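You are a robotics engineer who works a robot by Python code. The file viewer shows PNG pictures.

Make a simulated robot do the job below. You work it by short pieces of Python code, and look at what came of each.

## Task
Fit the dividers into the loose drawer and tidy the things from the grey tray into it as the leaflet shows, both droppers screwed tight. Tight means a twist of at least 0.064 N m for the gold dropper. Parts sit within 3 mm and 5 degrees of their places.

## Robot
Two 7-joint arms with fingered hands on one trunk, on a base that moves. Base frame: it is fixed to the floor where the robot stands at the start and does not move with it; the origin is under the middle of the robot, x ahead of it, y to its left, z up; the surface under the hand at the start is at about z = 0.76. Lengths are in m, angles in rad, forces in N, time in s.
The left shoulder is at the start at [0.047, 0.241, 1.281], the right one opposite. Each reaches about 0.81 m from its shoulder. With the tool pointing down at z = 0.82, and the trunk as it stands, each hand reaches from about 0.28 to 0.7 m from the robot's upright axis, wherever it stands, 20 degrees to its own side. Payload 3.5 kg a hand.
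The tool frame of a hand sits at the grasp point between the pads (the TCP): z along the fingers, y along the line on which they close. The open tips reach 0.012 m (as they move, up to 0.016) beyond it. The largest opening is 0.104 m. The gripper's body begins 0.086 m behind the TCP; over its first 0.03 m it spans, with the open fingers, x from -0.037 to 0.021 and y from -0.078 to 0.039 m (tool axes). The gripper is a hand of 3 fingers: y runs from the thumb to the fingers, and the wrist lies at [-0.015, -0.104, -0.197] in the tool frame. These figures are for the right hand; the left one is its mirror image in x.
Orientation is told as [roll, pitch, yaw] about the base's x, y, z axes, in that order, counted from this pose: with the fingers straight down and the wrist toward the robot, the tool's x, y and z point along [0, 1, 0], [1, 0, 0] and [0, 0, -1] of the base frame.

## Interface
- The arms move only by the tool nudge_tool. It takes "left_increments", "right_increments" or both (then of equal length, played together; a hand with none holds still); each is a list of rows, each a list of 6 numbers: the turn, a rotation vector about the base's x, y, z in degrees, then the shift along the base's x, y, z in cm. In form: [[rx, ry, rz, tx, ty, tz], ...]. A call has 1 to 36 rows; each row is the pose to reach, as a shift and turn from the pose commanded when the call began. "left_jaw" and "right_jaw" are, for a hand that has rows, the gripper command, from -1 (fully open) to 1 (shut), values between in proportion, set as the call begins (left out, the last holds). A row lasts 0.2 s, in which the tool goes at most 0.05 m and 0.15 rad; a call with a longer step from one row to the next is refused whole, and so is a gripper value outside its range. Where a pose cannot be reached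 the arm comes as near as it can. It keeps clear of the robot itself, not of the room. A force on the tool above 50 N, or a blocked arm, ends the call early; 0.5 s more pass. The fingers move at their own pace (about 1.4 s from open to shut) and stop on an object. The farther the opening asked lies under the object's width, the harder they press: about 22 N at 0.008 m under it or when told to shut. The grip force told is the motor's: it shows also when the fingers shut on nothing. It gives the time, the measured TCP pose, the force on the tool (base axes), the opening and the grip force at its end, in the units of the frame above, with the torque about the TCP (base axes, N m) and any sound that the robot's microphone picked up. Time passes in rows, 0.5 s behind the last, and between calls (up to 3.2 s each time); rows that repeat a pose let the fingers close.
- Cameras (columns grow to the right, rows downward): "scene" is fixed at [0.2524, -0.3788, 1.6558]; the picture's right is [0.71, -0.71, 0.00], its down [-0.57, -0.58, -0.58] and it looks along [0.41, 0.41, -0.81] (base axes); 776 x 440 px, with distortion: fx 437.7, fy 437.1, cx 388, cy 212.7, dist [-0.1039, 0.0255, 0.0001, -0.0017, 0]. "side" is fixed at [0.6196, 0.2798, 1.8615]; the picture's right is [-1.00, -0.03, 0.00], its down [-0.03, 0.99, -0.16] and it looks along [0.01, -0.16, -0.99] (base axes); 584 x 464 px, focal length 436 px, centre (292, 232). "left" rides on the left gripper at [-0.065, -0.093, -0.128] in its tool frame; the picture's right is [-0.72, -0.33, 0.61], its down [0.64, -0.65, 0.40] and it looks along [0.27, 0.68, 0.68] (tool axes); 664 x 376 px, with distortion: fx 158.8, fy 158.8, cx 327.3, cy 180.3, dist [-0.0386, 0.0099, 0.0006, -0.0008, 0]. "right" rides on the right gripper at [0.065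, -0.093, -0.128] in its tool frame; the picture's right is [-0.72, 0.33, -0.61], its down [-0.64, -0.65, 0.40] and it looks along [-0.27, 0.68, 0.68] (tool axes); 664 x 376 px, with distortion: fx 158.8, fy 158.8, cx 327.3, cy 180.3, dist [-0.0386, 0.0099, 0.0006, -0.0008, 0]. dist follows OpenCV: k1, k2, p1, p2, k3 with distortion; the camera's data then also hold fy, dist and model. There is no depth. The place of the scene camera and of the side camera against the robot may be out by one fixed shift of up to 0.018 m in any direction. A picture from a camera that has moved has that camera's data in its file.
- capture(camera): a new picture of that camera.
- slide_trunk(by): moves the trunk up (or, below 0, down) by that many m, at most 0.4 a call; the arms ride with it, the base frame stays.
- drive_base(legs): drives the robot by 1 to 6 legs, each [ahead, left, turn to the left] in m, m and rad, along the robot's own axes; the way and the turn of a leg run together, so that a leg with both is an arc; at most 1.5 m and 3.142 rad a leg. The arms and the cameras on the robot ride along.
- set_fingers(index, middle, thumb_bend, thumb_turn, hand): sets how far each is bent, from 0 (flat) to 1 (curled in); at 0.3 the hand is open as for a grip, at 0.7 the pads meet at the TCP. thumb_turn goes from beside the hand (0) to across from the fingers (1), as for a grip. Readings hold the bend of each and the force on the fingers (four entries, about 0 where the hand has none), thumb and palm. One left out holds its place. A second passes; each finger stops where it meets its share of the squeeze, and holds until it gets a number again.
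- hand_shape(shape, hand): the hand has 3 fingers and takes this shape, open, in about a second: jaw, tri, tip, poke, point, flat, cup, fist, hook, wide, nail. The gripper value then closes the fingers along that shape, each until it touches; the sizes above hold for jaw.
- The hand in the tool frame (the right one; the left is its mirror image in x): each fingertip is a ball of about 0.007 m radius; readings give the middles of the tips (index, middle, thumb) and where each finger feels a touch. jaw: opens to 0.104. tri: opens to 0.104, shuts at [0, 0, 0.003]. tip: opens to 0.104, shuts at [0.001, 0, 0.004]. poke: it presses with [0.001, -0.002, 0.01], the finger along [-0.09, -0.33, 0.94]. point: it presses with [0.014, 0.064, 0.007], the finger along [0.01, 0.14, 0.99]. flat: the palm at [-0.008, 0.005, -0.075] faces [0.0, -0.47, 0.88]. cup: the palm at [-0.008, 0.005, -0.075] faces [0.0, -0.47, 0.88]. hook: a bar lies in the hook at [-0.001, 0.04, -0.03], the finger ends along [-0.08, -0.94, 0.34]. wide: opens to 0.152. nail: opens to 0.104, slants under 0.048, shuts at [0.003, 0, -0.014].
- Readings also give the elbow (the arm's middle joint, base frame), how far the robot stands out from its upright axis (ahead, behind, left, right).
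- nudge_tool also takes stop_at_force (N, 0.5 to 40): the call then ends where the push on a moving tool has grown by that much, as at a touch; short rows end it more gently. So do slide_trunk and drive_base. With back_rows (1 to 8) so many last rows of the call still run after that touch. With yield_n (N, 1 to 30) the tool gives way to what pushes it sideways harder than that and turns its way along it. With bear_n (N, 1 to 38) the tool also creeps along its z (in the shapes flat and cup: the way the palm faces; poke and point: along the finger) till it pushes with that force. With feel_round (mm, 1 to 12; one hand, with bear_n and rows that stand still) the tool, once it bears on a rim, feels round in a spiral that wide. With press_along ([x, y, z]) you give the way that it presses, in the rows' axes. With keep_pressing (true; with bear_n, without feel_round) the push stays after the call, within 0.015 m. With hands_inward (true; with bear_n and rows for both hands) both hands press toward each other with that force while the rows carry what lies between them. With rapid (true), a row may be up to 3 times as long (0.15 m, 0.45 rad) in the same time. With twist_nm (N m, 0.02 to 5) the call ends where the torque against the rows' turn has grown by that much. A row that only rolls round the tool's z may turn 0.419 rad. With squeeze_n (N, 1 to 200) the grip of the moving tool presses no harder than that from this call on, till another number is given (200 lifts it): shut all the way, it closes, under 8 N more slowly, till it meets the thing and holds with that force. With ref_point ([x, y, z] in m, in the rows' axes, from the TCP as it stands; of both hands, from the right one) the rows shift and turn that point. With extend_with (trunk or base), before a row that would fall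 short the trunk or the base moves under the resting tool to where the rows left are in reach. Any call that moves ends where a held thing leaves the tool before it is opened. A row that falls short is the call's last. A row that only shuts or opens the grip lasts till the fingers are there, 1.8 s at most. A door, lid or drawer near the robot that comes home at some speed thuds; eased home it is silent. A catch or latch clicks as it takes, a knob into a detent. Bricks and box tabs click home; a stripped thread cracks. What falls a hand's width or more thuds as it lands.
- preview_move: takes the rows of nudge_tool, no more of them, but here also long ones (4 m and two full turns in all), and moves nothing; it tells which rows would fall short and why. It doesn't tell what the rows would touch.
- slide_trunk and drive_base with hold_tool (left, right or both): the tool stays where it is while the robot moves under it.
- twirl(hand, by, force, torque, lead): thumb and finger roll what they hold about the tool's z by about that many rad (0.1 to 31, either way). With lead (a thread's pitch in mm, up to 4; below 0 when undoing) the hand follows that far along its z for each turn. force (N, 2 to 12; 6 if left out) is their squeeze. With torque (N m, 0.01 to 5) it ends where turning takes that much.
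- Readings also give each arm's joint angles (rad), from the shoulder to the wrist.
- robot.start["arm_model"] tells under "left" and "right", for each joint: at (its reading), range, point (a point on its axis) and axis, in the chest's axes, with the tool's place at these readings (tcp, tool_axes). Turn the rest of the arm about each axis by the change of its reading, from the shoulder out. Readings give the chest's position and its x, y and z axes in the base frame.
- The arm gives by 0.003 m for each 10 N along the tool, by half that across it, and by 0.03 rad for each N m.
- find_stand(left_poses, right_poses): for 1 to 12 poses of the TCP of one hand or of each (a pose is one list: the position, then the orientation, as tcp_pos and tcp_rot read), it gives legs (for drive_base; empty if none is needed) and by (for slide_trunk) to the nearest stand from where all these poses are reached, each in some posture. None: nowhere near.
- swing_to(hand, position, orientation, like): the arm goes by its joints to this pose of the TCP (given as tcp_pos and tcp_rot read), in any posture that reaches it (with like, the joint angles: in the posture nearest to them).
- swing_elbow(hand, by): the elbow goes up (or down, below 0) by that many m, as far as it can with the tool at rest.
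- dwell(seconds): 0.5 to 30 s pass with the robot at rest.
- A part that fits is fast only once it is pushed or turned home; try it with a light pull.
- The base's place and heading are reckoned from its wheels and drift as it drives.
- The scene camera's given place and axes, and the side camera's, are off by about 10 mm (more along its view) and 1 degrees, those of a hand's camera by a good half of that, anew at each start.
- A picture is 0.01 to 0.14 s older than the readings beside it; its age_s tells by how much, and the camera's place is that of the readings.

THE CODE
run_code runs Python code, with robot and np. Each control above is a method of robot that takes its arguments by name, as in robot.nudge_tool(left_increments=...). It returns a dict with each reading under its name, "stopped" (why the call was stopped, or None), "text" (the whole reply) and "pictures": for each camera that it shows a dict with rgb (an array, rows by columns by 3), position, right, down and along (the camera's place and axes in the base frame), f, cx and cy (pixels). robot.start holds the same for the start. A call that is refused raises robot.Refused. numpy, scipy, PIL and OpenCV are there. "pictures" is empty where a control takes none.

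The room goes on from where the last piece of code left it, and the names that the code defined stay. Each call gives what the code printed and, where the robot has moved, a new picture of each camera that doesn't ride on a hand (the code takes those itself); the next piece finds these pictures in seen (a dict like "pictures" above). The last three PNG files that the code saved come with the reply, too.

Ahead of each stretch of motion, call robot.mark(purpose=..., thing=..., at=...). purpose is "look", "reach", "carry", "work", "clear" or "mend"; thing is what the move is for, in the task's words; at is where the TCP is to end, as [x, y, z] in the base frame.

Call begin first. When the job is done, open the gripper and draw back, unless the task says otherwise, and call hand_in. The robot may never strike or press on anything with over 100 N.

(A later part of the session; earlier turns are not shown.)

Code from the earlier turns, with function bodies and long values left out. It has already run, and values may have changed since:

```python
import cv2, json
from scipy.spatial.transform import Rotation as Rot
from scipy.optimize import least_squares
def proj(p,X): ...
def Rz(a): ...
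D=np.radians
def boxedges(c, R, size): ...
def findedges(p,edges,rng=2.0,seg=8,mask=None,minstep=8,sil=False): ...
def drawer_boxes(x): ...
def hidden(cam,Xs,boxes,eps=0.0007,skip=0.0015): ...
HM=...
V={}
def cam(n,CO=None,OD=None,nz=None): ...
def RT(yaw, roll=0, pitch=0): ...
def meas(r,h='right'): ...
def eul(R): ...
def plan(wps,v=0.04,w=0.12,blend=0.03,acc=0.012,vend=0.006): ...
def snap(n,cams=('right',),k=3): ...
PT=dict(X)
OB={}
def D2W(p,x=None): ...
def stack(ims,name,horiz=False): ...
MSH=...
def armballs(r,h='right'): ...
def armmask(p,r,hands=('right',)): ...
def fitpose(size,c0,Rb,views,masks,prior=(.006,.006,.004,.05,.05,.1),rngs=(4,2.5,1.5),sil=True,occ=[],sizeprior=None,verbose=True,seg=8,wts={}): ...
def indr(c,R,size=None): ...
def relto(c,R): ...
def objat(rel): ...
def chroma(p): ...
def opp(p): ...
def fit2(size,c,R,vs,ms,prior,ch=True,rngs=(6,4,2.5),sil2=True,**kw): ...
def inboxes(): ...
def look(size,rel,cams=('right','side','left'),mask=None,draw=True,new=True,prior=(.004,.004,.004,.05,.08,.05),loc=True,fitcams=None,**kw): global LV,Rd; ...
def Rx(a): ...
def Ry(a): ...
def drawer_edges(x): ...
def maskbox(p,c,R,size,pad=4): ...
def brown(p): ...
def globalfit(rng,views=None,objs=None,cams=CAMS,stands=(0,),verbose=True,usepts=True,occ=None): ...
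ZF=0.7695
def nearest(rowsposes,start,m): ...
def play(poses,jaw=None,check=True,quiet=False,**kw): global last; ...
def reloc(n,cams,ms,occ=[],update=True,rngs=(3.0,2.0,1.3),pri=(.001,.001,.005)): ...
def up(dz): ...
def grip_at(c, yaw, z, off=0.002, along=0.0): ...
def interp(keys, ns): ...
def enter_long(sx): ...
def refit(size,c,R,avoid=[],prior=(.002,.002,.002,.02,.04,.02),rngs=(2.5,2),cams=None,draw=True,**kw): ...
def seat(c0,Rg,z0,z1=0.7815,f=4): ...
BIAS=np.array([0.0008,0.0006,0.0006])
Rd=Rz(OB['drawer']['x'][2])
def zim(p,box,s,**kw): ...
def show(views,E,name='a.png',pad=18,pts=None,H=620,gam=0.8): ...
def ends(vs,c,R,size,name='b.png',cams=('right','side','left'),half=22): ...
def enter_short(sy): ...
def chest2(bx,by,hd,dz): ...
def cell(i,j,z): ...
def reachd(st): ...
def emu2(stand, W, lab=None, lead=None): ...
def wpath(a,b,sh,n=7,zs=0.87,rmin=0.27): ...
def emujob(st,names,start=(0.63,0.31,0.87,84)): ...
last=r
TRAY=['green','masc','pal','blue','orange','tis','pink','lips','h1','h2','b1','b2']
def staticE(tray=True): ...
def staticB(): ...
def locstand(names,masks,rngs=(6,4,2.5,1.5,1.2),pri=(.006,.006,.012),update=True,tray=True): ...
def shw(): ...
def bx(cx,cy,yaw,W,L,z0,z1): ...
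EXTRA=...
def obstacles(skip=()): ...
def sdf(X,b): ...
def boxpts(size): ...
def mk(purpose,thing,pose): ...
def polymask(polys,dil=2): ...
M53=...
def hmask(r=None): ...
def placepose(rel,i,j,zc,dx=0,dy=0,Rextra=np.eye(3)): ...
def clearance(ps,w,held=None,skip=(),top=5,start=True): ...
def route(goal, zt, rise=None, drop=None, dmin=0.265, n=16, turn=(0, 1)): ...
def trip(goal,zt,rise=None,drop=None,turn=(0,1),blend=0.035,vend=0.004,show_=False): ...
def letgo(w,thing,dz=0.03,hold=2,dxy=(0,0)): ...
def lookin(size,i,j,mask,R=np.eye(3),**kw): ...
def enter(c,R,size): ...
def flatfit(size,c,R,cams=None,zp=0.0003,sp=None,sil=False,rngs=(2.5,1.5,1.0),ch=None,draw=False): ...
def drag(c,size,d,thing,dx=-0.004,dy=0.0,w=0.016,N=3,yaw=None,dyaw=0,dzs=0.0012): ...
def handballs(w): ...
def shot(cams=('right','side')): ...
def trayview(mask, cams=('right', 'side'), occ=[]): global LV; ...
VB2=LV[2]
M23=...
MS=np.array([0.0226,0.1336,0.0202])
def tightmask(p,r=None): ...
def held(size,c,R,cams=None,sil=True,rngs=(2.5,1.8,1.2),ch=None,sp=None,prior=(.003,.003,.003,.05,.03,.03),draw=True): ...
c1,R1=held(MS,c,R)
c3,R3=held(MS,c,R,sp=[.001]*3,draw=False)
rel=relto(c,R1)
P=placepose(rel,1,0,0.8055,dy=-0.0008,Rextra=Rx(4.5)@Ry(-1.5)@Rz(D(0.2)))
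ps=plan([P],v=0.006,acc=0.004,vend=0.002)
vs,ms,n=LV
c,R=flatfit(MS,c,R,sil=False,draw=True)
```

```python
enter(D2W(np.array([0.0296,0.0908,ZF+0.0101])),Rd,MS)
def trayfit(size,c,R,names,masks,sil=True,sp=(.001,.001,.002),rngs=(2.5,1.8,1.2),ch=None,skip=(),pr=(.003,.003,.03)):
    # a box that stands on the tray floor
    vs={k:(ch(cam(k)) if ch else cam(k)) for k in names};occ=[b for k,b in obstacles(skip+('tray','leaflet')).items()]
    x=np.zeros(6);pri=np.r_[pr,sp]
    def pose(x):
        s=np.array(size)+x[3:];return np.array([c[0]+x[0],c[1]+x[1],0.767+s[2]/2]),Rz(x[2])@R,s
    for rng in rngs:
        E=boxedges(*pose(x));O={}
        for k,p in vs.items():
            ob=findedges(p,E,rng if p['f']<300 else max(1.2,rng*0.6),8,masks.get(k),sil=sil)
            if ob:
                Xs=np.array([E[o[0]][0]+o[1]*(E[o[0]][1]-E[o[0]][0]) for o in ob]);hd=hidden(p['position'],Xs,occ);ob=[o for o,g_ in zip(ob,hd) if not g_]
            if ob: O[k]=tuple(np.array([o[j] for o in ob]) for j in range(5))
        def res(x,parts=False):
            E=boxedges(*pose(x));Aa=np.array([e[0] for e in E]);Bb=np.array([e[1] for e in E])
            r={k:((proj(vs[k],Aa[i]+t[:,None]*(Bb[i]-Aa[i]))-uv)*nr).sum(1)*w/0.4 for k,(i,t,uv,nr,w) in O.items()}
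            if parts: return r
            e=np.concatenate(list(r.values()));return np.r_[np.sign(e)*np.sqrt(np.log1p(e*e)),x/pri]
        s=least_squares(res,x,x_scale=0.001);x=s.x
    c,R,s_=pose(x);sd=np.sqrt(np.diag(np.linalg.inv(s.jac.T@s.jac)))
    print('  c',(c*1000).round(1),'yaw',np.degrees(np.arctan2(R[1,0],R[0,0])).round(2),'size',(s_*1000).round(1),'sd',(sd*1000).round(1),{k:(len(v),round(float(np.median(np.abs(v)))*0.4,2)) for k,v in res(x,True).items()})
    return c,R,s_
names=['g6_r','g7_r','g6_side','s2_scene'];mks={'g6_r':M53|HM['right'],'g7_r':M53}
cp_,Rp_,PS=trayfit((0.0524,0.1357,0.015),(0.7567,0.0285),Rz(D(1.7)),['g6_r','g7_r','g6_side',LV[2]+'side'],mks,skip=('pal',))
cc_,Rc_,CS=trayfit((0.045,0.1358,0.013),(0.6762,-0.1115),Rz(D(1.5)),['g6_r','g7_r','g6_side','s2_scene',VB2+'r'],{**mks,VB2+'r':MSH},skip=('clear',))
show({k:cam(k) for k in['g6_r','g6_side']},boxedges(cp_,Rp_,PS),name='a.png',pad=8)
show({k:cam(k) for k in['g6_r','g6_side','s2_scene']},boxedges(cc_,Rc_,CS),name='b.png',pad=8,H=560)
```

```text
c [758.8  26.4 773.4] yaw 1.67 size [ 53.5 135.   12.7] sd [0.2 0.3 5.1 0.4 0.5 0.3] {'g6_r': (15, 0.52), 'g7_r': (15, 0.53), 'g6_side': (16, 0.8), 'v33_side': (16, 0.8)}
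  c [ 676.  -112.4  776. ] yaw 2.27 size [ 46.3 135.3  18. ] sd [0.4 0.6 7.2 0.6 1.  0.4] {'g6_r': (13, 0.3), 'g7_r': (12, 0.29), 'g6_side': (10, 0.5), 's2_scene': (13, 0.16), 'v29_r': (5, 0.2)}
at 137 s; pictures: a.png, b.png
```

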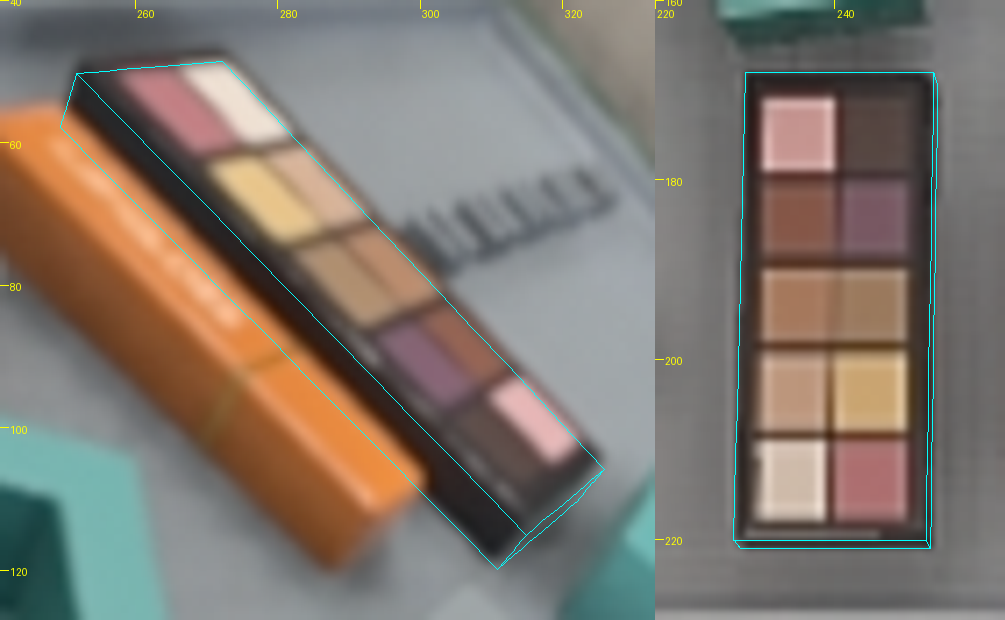

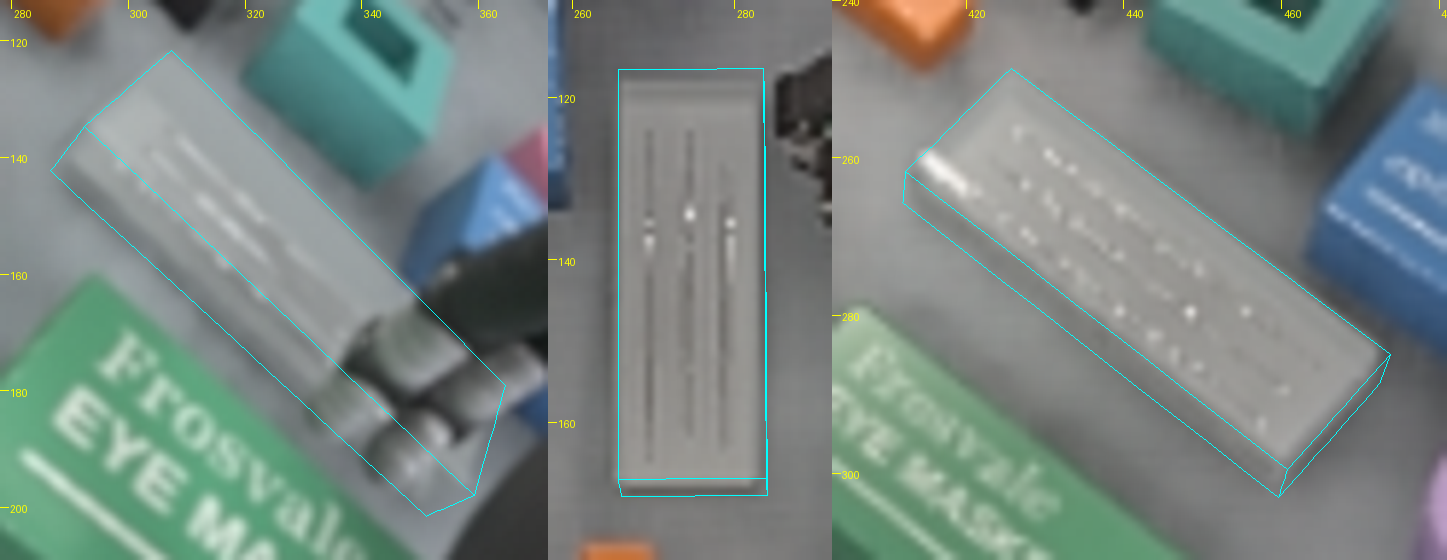

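```python
def darkfill(box):
    def f(p):
        q=dict(p);a=np.asarray(p['rgb'],float).copy();m=maskbox(p,box[0],box[1],box[2],pad=0);a[m]=(38,36,36);q['rgb']=a;return q
    return f
from scipy import ndimage as ndi
def nopans(p):
    # paint over what is coloured or bright inside the palette's dark frame
    q=dict(p);a=np.asarray(p['rgb'],float).copy();m=maskbox(p,*PANBOX,pad=1 if p['f']<300 else 0);a[m]=(38,36,36);q['rgb']=a;return q
pc=np.mean([PT['ppink'],PT['prose']],0);print(pc, PT['pcream']-PT['ppink'])
PANBOX=(np.array([pc[0],pc[1],0.784]),Rz(D(1.7)),np.array([0.045,0.125,0.0005]))
cp_,Rp_,PS=trayfit((0.0524,0.1357,0.017),(0.7572,0.0282),Rz(D(1.7)),['g6_r','g7_r','g6_side',LV[2]+'side'],mks,skip=('pal',),ch=nopans,rngs=(1.5,1.2))
show({k:nopans(cam(k)) for k in['g6_r','g6_side']},boxedges(cp_,Rp_,PS),name='a.png',pad=8)
```

```text
[0.7576 0.0282 0.7839] [-0.0028  0.1001  0.0005]
  c [758.3  27.6 776.5] yaw 1.75 size [ 52.6 133.5  19. ] sd [0.2 0.3 5.1 0.4 0.5 0.3] {'g6_r': (15, 0.45), 'g7_r': (15, 0.26), 'g6_side': (16, 0.37), 'v33_side': (16, 0.39)}
at 137 s; pictures: a.png
```

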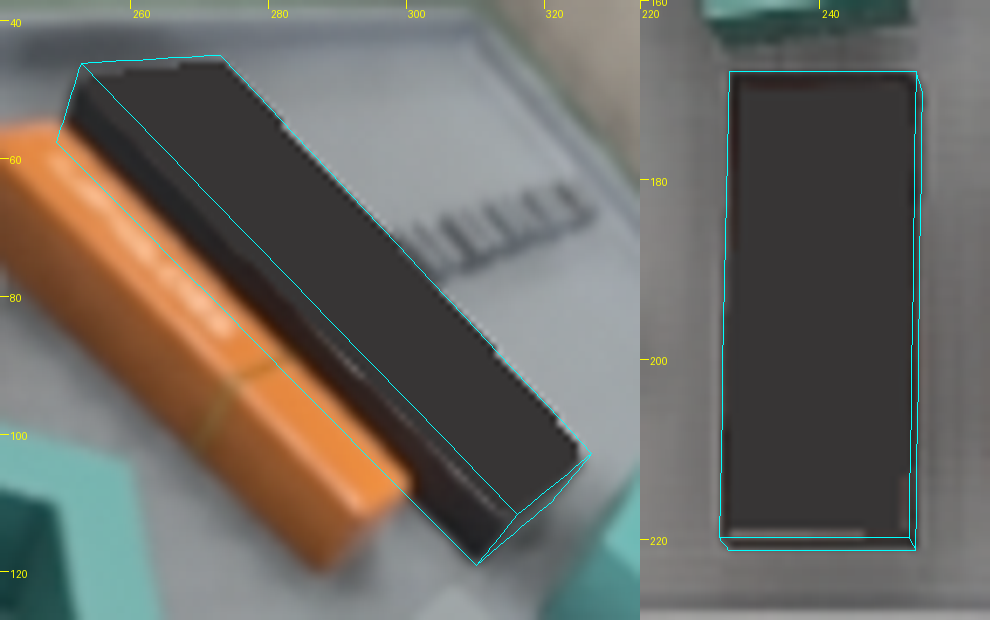

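```python
PS=np.array([0.0524,0.1345,0.016]);OB['pal']['x'][:7]=[0.7575,0.028,D(1.7),0.0524,0.1345,0.767,0.783]
G=grip_at((0.7575,0.028),1.7,0.7818,off=0.0012);G=(G[0]-BIAS,G[1]);print(G[0])
ps=trip(G,0.855,rise=0.845,drop=0.83,vend=0.003,show_=True)
clearance(ps,0.064,top=6)
```

```text
[0.7579 0.0274 0.7812]
  dmin 0.262 rows 16 xmax 0.758 every row is in reach
[[698. 448. 845.  -3.]
 [701. 428. 850.  -3.]
 [705. 399. 854.  -3.]
 [711. 361. 858.  -2.]
 [716. 322. 858.  -2.]
 [721. 284. 856.  -1.]
 [727. 246. 855.  -1.]
 [732. 207. 854.  -0.]
 [738. 169. 852.   0.]
 [743. 131. 851.   1.]
 [749.  93. 845.   1.]
 [754.  55. 837.   1.]
 [758.  29. 820.   2.]
 [758.  27. 797.   2.]
 [758.  27. 784.   2.]
 [758.  27. 781.   2.]]
  clearance [('hand/tray', 1.7, 16), ('hand/orange', 4.7, 16), ('hand/pal', 5.0, 16), ('hand/wall3', 24.0, 10), ('hand/wall1', 24.0, 10), ('hand/in5', 26.4, 1), ('hand/leaflet', 56.9, 10)]
at 137 s; pictures: scene, side
```

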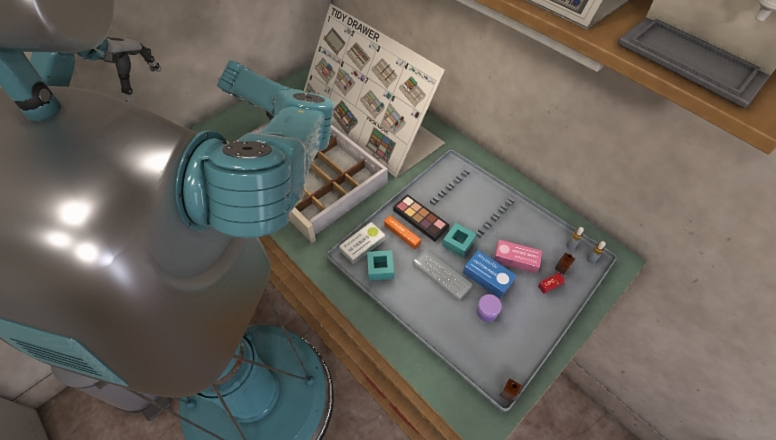

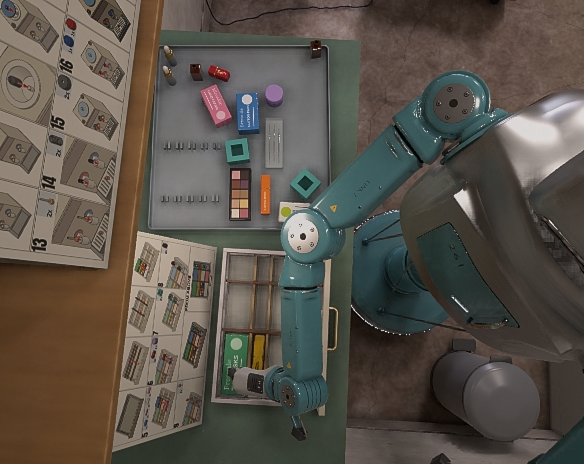

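```python
G=grip_at((0.7575,0.028),1.7,0.7818,off=0.0012,along=-0.001);G=(G[0]-BIAS,G[1])
ps=trip(G,0.855,rise=0.845,drop=0.83,vend=0.003)
mk('reach','eyeshadow palette',G)
r=play(ps,jaw=0.064)
vs,ms=trayview(M53|HM['right'])
PANBOX=(np.array([pc[0],pc[1],0.7835]),Rz(D(1.7)),np.array([0.045,0.125,0.0005]))
show(vs,OB['pal']['e'](OB['pal']['x']),pad=30,H=760)
```

```text
dmin 0.262 rows 16 xmax 0.758 every row is in reach
t 140.2 stop None | W [0.7585 0.0275 0.7794] rot [-0.11 -0.29  1.88] F [-0.2, 0.2, 0.2]  M [0.0, -0.03, -0.03] w 0.0647 g 0.1
   tips [[0.006, 0.039, 0.0036], [-0.0108, 0.0388, 0.0039], [0.0004, -0.041, 0.0027]] ff [0.1, 0.1, 0.0, 0.0, 0.0, 0.0] touch [None, None, None]
   elbow [0.5976, -0.2034, 1.1524] q [0.843, 1.293, -1.569, 1.951, 0.183, -0.99, 1.862]
   rows 16 err mm [ 0.6  1.  -1.8] deg [-0.11 -0.29  0.18]
odo [ 0.48  1.27 -0.35] sd [0.54 0.55 0.88] nz [ 0.7  0.7 -4.7 -0.3  0.5 -1.8] [(63, 0.29)]
at 140 s; pictures: scene, side, a.png
```

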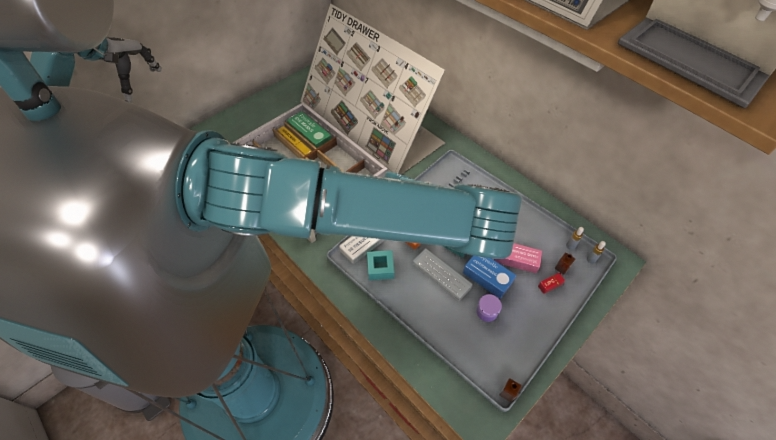

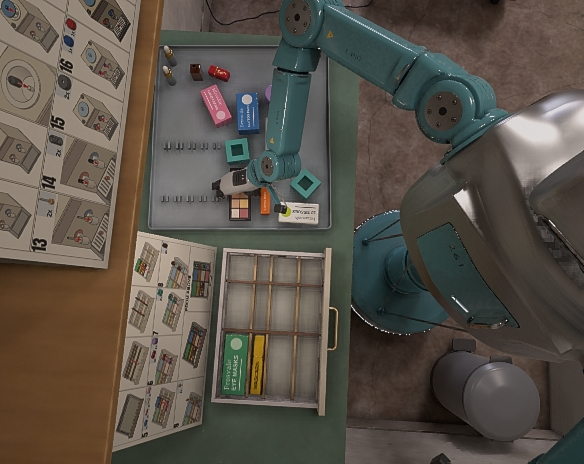

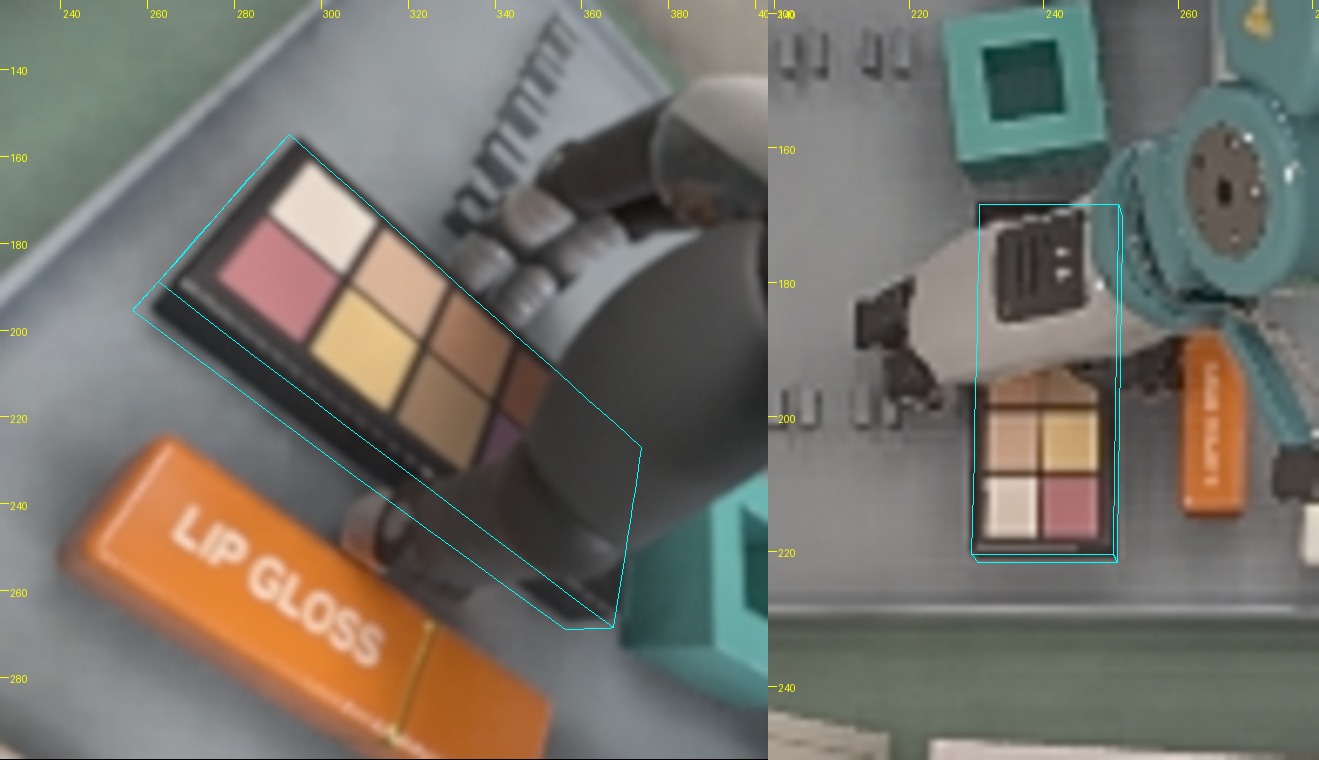

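```python
NP0=LV[2]
r=play([G]*3,jaw=0.0)
vs,ms=trayview(M53)
def panE(c,R,q):
    # q: pitch x, pitch y, gap, height of the pans over the middle
    E=[];ez=R[:,2]
    for i in(-0.5,0.5):
        for j in range(-2,3):
            m=c+R@np.array([i*q[0],j*q[1],q[3]]);a=R[:,0]*(q[0]-q[2])/2;b=R[:,1]*(q[1]-q[2])/2
            E+=[(m-a-b,m-a+b,ez,ez),(m+a-b,m+a+b,ez,ez),(m-a-b,m+a-b,ez,ez),(m-a+b,m+a+b,ez,ez)]
    return E
def fitE(model,x0,pri,vs,ms,rngs,occ=[],sil=True,seg=8,minstep=8):
    x=np.array(x0,float);x0=x.copy();pri=np.array(pri)
    for rng in rngs:
        E=model(x);O={}
        for k,p in vs.items():
            ob=findedges(p,E,rng if p['f']<300 else max(1.0,rng*0.6),seg,ms.get(k),sil=sil,minstep=minstep)
            if ob and occ:
                Xs=np.array([E[o[0]][0]+o[1]*(E[o[0]][1]-E[o[0]][0]) for o in ob]);hd=hidden(p['position'],Xs,occ);ob=[o for o,g_ in zip(ob,hd) if not g_]
            if ob: O[k]=tuple(np.array([o[j] for o in ob]) for j in range(5))
        def res(x,parts=False):
            E=model(x);Aa=np.array([e[0] for e in E]);Bb=np.array([e[1] for e in E])
            r={k:((proj(vs[k],Aa[i]+t[:,None]*(Bb[i]-Aa[i]))-uv)*nr).sum(1)*w/0.4 for k,(i,t,uv,nr,w) in O.items()}
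            if parts: return r
            e=np.concatenate(list(r.values()));return np.r_[np.sign(e)*np.sqrt(np.log1p(e*e)),(x-x0)/pri]
        s=least_squares(res,x,x_scale=np.minimum(pri,0.002));x=s.x
    sd=np.sqrt(np.diag(np.linalg.inv(s.jac.T@s.jac)))
    print('  fit',{k:(len(v),round(float(np.median(np.abs(v)))*0.4,2)) for k,v in res(x,True).items()},'sd',(sd*1000).round(1))
    return x
pose6=lambda x:(x[:3],Rot.from_euler('xyz',x[3:6]).as_matrix())
mod=lambda x:panE(*pose6(x),x[6:10])
xp=fitE(mod,[0.7578,0.0275,0.775,0,0,D(1.7),0.022,0.025,0.002,0.008],[.003,.003,.002,.005,.005,.03,.002,.001,.001,1e-6],vs,ms,(2.5,1.5,1.0),sil=False)
print(xp[:3]*1000,np.degrees(xp[3:6]),xp[6:]*1000)
show(vs,mod(xp)+boxedges(*pose6(xp),PS),pad=15,H=760)
```

```text
t 141.8 stop None | W [0.7585 0.0276 0.7794] rot [-0.11 -0.29  1.88] F [-0.6, 0.2, -0.2] [0.12, -0.07, 0.03] M [0.02, 0.0, 0.01] w 0.0482 g 7.6
   tips [[0.0058, 0.0297, 0.003], [-0.0103, 0.0297, 0.0037], [-0.0001, -0.034, 0.002]] ff [4.6, 3.4, 0.0, 0.0, 8.1, 0.0] touch [[0.0062, 0.0257, 0.0042], [-0.0109, 0.025, 0.0046], [0.0003, -0.0296, 0.003]]
   elbow [0.5976, -0.2034, 1.1524] q [0.843, 1.293, -1.569, 1.953, 0.183, -0.99, 1.862]
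   rows 3 err mm [ 0.6  1.1 -1.8] deg [-0.11 -0.29  0.18]
odo [ 0.45  1.31 -0.34] sd [0.54 0.55 0.88] nz [ 0.8  0.7 -4.7 -0.3  0.6 -1.7] [(62, 0.32)]
  fit {'right': (37, 0.11), 'side': (18, 0.28)} sd [0.5 0.4 0.7 4.6 4.9 5.6 0.2 0.2 0.2 0. ]
[756.929   27.6792 777.5071] [ 0.0087 -0.0094  1.4657] [21.7152 24.4608  2.8448  8.    ]
at 142 s; pictures: scene, side, a.png
```

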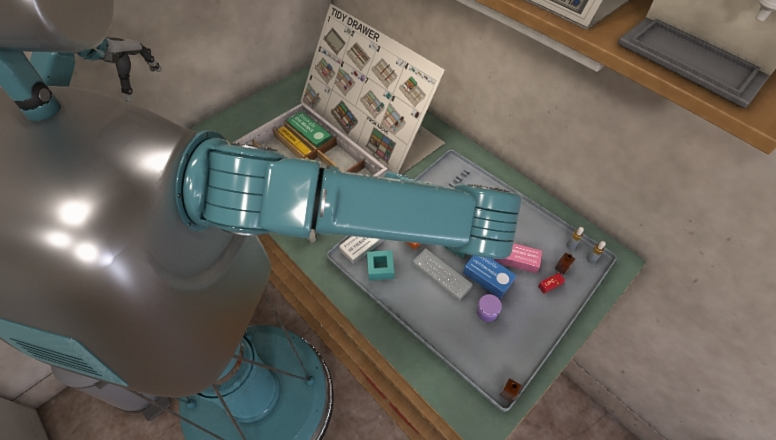

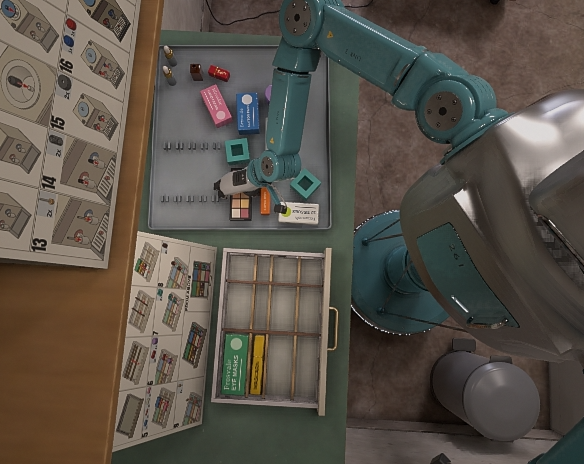

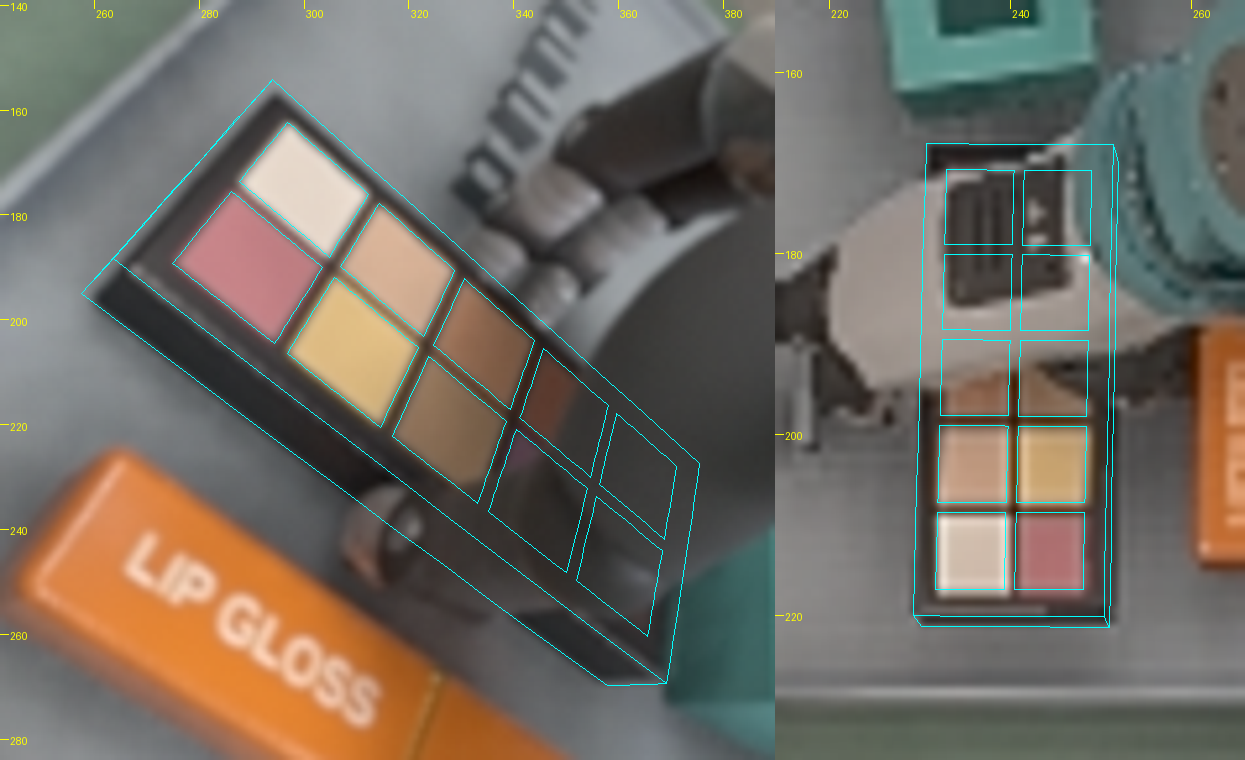

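```python
PS=np.array([0.0524,0.1340,0.0165]);PQ=np.r_[xp[6:9],0.0093]
c,R=pose6(xp);c=c+R@[0,0,0.008-0.0093];c[2]=0.7755
TRAY.remove('pal');rel=relto(c,R);print(rel[0]*1000)
P=placepose(rel,2,0,0.815)
ps=trip(P,0.858,rise=0.845,drop=0.85,vend=0.005)
clearance(ps,0.05,held=(rel,PS),top=6)
mk('carry','eyeshadow palette',placepose(rel,2,0,0.805))
r=play(ps)
def drview(mask,occ=[],cams=('right','side','left')):
    global LV,Rd
    n=shot(cams);ks={c_:n+(c_[0] if c_ in('left','right') else c_) for c_ in cams}
    ms={c_:mask if c_=='right' else armmask(cam(k),last)|(HM['left'] if c_=='left' else False) for c_,k in ks.items()}
    reloc(n,cams,ms,occ=occ+inboxes());Rd=Rz(OB['drawer']['x'][2])
    vs={c_:cam(k) for c_,k in ks.items()}
    for k in vs:
        if k!='right': ms[k]=tightmask(vs[k])|(HM['left'] if k=='left' else False)
    LV=(vs,ms,n);return vs,ms
def palfit(c,R,flat=False,rngs=(4,2.5,1.5,1.0)):
    vs,ms,n=LV;mod=lambda x:panE(*pose6(x),PQ)
    x=fitE(mod,np.r_[c,Rot.from_matrix(R).as_euler('xyz')],[.003,.003,.001 if flat else .003]+([.002,.002,.04] if flat else [.04,.03,.04]),vs,ms,rngs,sil=False,occ=drawer_boxes(OB['drawer']['x'])+inboxes())
    c,R=pose6(x);indr(c,R);show(vs,mod(x)+boxedges(c,R,PS));return c,R
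c,R=objat(rel);vs,ms=drview(M53,[(c,R,PS)]);c,R=palfit(c,R)
```

```text
[ 1.2725 -0.9626  5.7   ]
  dmin 0.262 rows 16 xmax 0.758 every row is in reach
  clearance [('held/tray', 2.9, 1), ('hand/tray', 4.3, 1), ('held/wall2', 9.3, 16), ('held/wall6', 9.3, 16), ('hand/orange', 11.2, 1), ('held/in1', 11.7, 16), ('held/leaflet', 68.2, 1)]
t 143.4 stop stopped in row 6 (right hand): the held thing left the tool; the commanded pose is now the measured one | W [0.7436 0.0807 0.8523] rot [ 0.   -0.4   1.53] F [0.1, -0.3, 0.6]  M [-0.01, -0.02, -0.03] w 0.0256 g 0.0
   tips [[0.0058, 0.019, 0.0041], [-0.0105, 0.0205, 0.0037], [-0.0007, -0.0207, 0.0025]] ff [0.0, 0.0, 0.1, 0.0, 0.0, 0.0] touch [None, None, None]
   elbow [0.6091, -0.193, 1.1604] q [1.016, 1.279, -1.531, 2.178, 0.361, -1.267, 1.775]
   >> stopped in row 6 (right hand): the held thing left the tool; the commanded pose is now the measured one
   rows 16 err mm [  97.2 -357.9   31.6] deg [ 0.01 -0.41  2.82]
  drawer moved mm [-0.01 -0.1 ] deg 0.07 cam noise [ 0.9  0.4  0.4 -0.8  1.5 -0.3  0.5  0.4  0.5 -0.1  0.4 -0.4]
  fit {'right': (7, 0.1), 'side': (7, 0.22)} sd [ 1.   0.8  1.2 34.9 28.2 22.2]
  in drawer: c mm [  83.6 -262.7  845.7] tilt x,y / yaw [ 0.35 -0.15  4.36]
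at 144 s; pictures: scene, side, a.png
```

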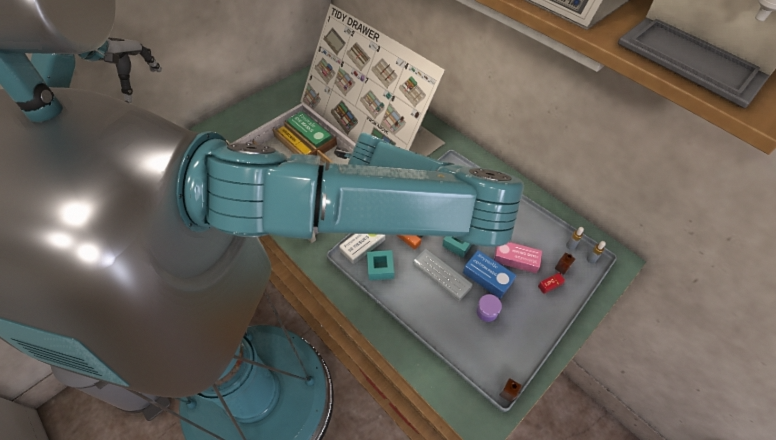

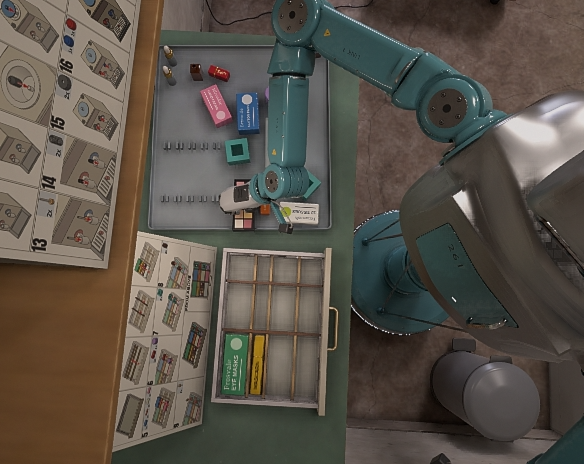

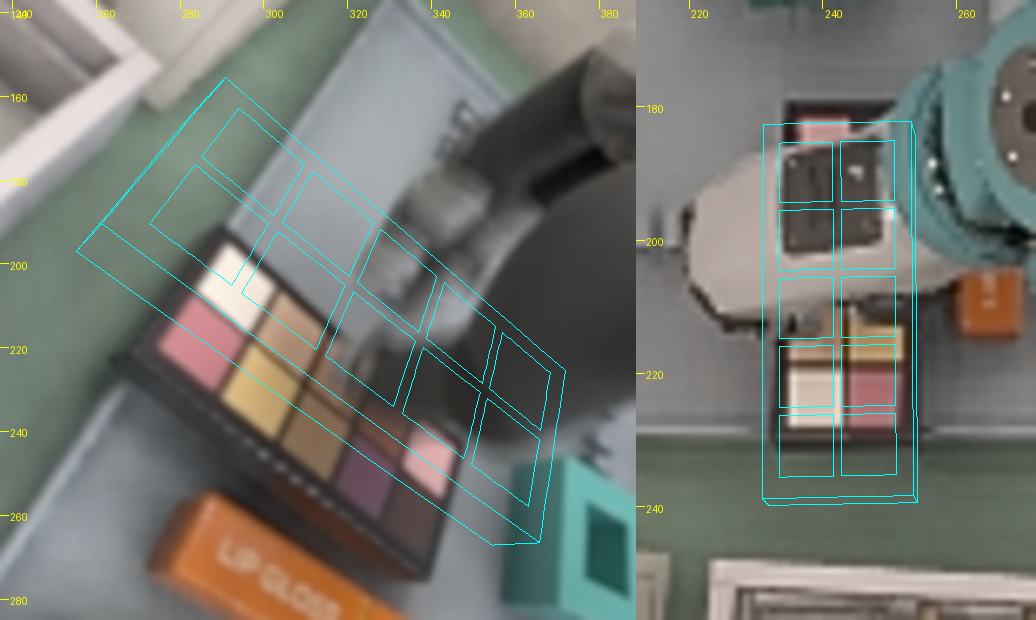

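```python
print(last['text'][-400:])
vs,ms,n=LV;NF=n
snap('f_',('scene',));V['f_scene']['objs']=[]
stack([zim(vs['right'],(230,160,400,330),5,gam=0.7),zim(vs['side'],(205,160,290,245),8,gam=0.7)],'a.png',True)
c0=np.array([0.752,0.056,0.779]);mod=lambda x:panE(*pose6(x),PQ)
for y0 in(0.052,0.056,0.06):
    x=fitE(mod,np.r_[c0[0],y0,c0[2],D(3),0,0],[.006,.006,.006,.1,.05,.05],vs,ms,(5,3,1.5,1.0),sil=False);print((x[:3]*1000).round(1),np.degrees(x[3:]).round(2))
show(vs,mod(x)+boxedges(*pose6(x),PS),name='b.png')
```

```text
the tool's z of: [1.571, -0.873]
trunk travel left (down, up): [-0.327, 0.427]
robot x, y, heading: [0.2046, 0.1644, 0.574]
stands out: [0.532, 0.24, 0.466, 0.586]
chest position: [0.2367, 0.1863, 1.233]
chest axes: [[0.8358, 0.5386, -0.1068], [-0.5416, 0.8406, 0.0001], [0.0899, 0.0577, 0.9943]]
stopped in row 6 (right hand): the held thing left the tool; the commanded pose is now the measured one
  fit {'right': (21, 0.19), 'side': (12, 0.21)} sd [ 0.8  0.5  1.3 26.8 24.7 11.6]
[746.3  57.  782.5] [ 4.22 -1.63  0.8 ]
  fit {'right': (21, 0.17), 'side': (12, 0.21)} sd [ 0.8  0.5  1.3 26.6 24.6 11.5]
[746.3  57.  782.5] [ 4.35 -1.62  0.86]
  fit {'right': (21, 0.16), 'side': (12, 0.22)} sd [ 0.8  0.5  1.3 26.5 24.5 11.5]
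[746.3  57.1 782.5] [ 4.47 -1.62  0.91]
at 144 s; pictures: a.png, b.png
```

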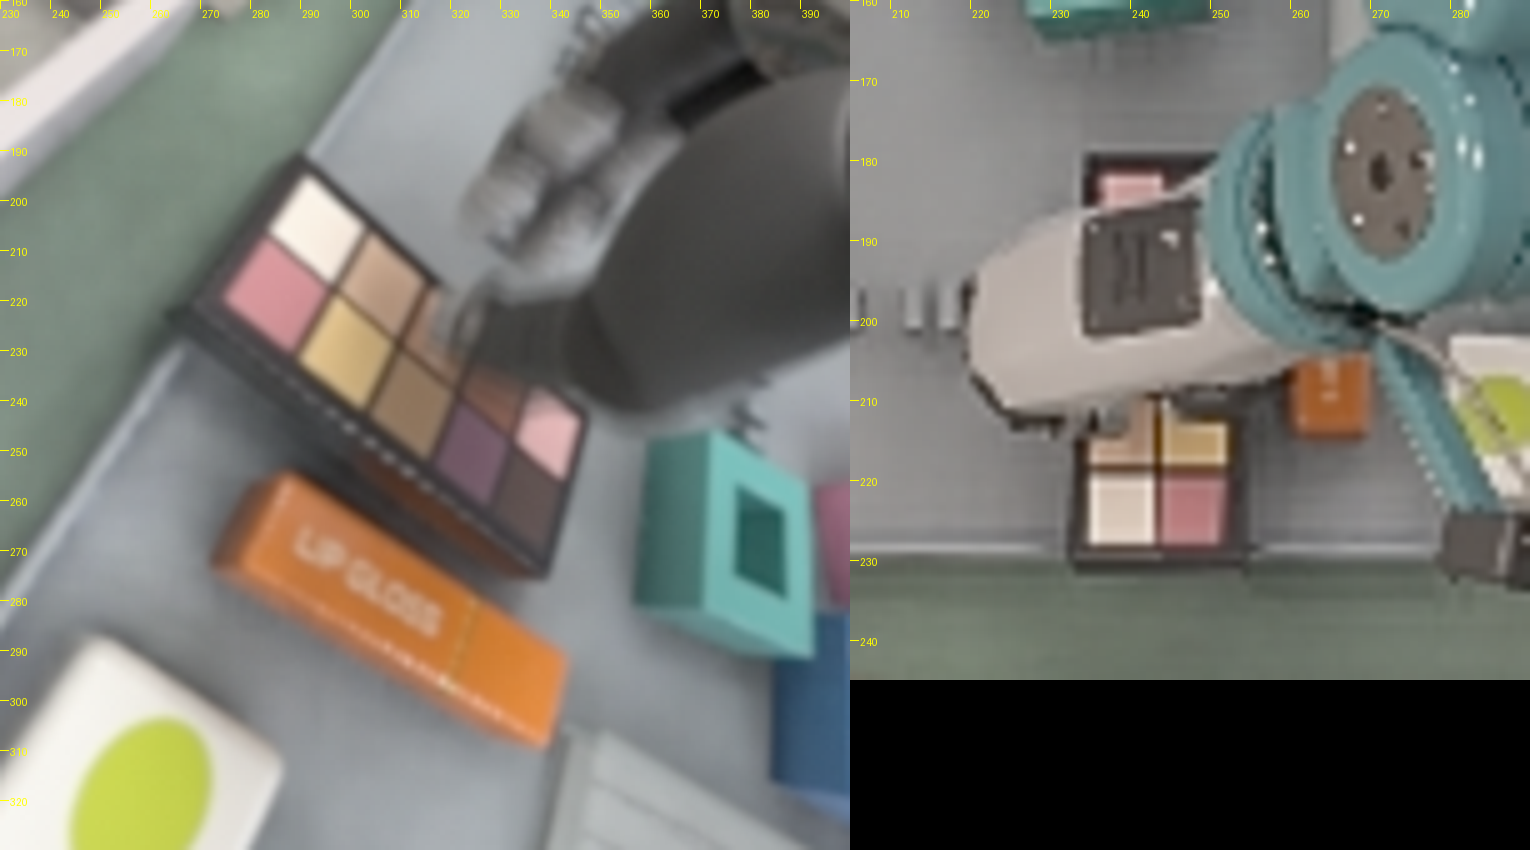

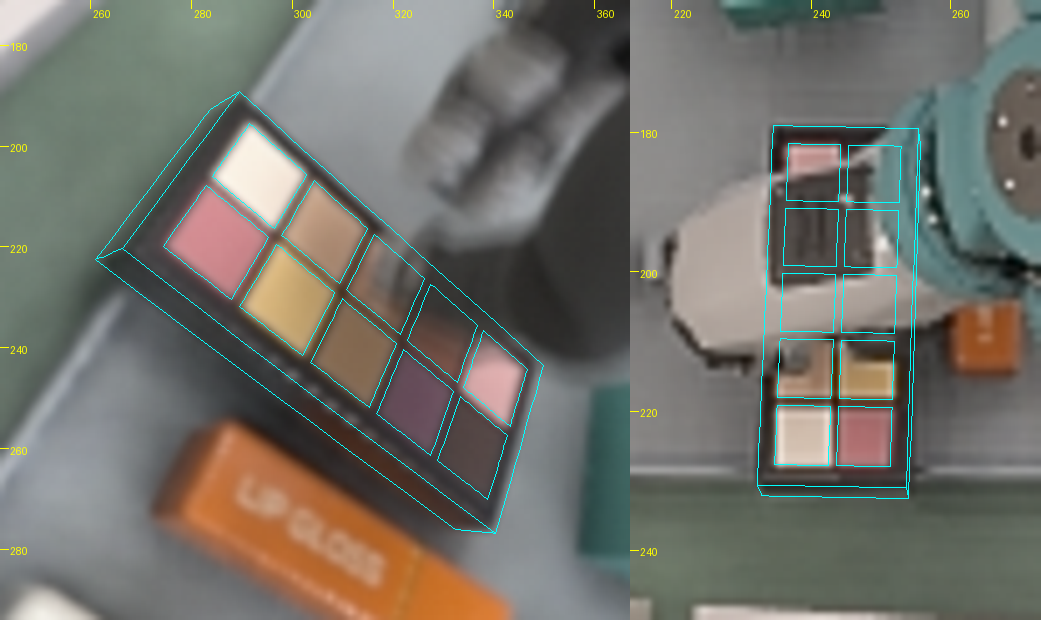

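```python
c,R=pose6(x);c=c-[0,0,0.001];R=Rz(D(0.9))@Rx(4.4)
Q=R@RT(0)
def onpal(c,R,along,dz=0.0012,off=0.0015): return (c+R@[off,along,dz]-BIAS,R@RT(0))
G=onpal(c,R,0.031);print(G[0],eul(G[1]))
EXTRA['palnow']=(c,R,PS);EXTRA['rimL']=bx(0.76,0.1185,1.7,0.45,0.004,0.76,0.778)
ps=plan([(G[0]+[0,0,0.045],G[1]),G],v=0.02,blend=0.02,acc=0.008,vend=0.003)
clearance(ps,0.063,top=6)
mk('mend','eyeshadow palette',G)
r=play(ps,jaw=0.063)
if max(r['right_finger forces'])<0.5:
    r=play([G]*2,jaw=0.0)
vs,ms=trayview(M53,occ=[(c,R,PS)]);c,R=palfit(c,R)
print((c*1000).round(1))
```

```text
[0.7465 0.0873 0.7845] [4.4 0.  0.9]
  clearance [('hand/orange', 1.7, 6), ('hand/palnow', 3.6, 6), ('hand/tray', 4.3, 6), ('hand/rimL', 15.0, 6), ('hand/tis', 40.7, 6), ('hand/leaflet', 60.7, 6)]
t 145.6 stop None | W [0.7465 0.0869 0.7837] rot [ 4.13 -0.06  1.08] F [0.1, 0.2, 0.1]  M [-0.06, 0.04, -0.01] w 0.0628 g 0.1
   tips [[0.0063, 0.0382, 0.005], [-0.0108, 0.0382, 0.0045], [-0.0004, -0.0399, 0.0035]] ff [0.1, 0.0, 0.1, 0.0, 0.0, 0.0] touch [None, None, None]
   elbow [0.6102, -0.1763, 1.1332] q [0.878, 1.185, -1.555, 1.986, 0.204, -1.087, 1.913]
   rows 6 err mm [-0.  -0.4 -0.8] deg [-0.27 -0.06  0.18]
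t 146.9 stop None | W [0.7467 0.0868 0.7839] rot [ 4.13 -0.06  0.96] F [0.1, 0.7, 0.6] [-0.08, -0.16, 0.42] M [0.0, 0.03, -0.02] w 0.0491 g 8.7
   tips [[0.0054, 0.031, 0.0035], [-0.0108, 0.032, 0.0047], [0.0001, -0.0329, 0.0033]] ff [4.4, 3.2, 0.0, 0.0, 7.6, 0.0] touch [[0.006, 0.0257, 0.0038], [-0.0111, 0.026, 0.0041], [0.0003, -0.0274, 0.003]]
   elbow [0.6088, -0.1784, 1.1302] q [0.878, 1.185, -1.553, 1.986, 0.204, -1.089, 1.913]
   rows 2 err mm [ 0.2 -0.5 -0.6] deg [-0.27 -0.06  0.06]
odo [-0.24  1.31  2.  ] sd [0.53 0.53 0.85] nz [ 1.1 -2.8  0.4 -1.2  0.6  0.4] [(386, 0.18)]
  fit {'right': (19, 0.09), 'side': (7, 0.32)} sd [ 0.8  0.5  0.7  6.7 16.8  9.6]
  in drawer: c mm [  86.9 -290.   784. ] tilt x,y / yaw [3.4  0.33 1.48] 
[744.8  56.3 784. ]
at 147 s; pictures: scene, side, a.png
```

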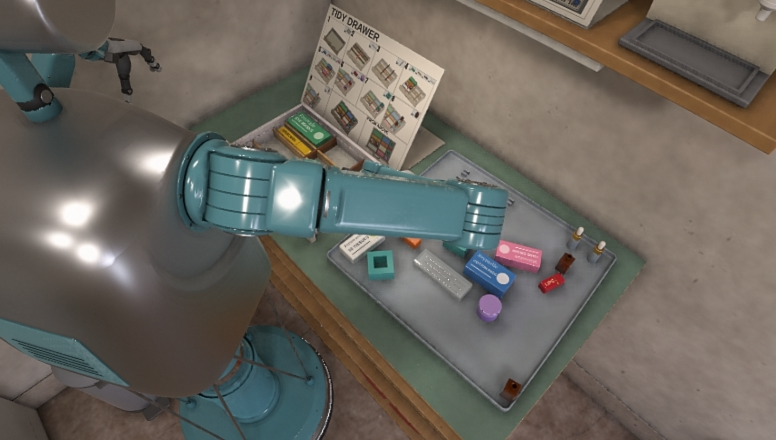

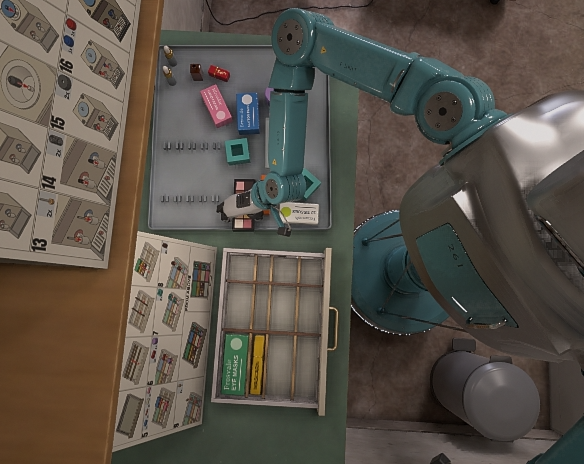

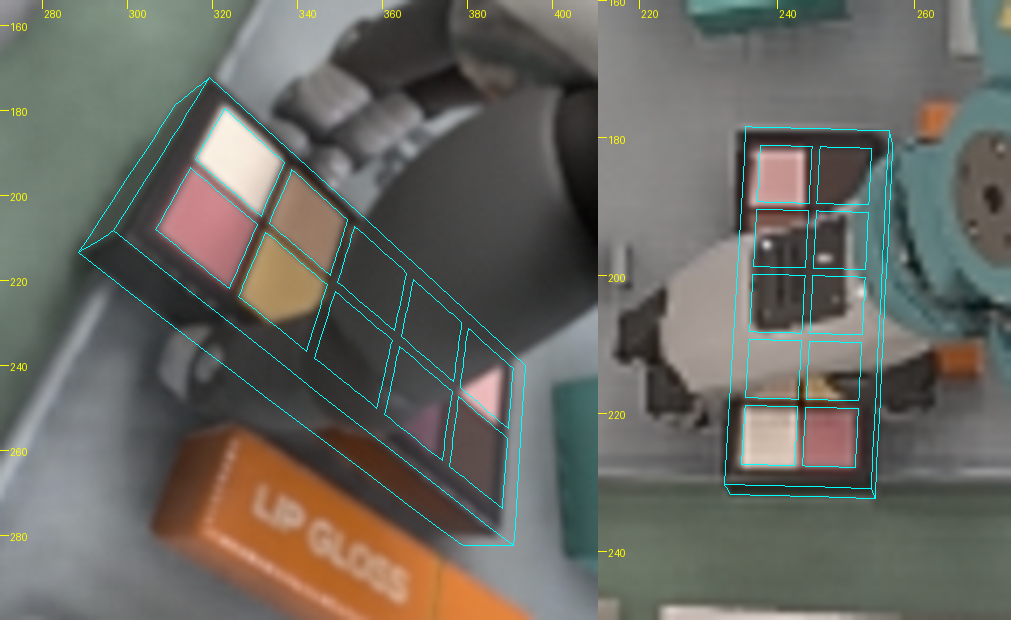

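```python
NG=LV[2]
p0=cam(NP0+'r');p1=cam(NF+'r');p2=cam(NG+'r')
stack([zim(p0,(250,150,330,240),8,gam=0.5),zim(p2,(280,165,360,255),8,gam=0.5)],'a.png',True)
stack([zim(p2,(330,220,410,300),8,gam=0.5),zim(p1,(255,185,355,285),6.4,gam=0.5)],'b.png',True)
```

```text
at 147 s; pictures: a.png, b.png
```

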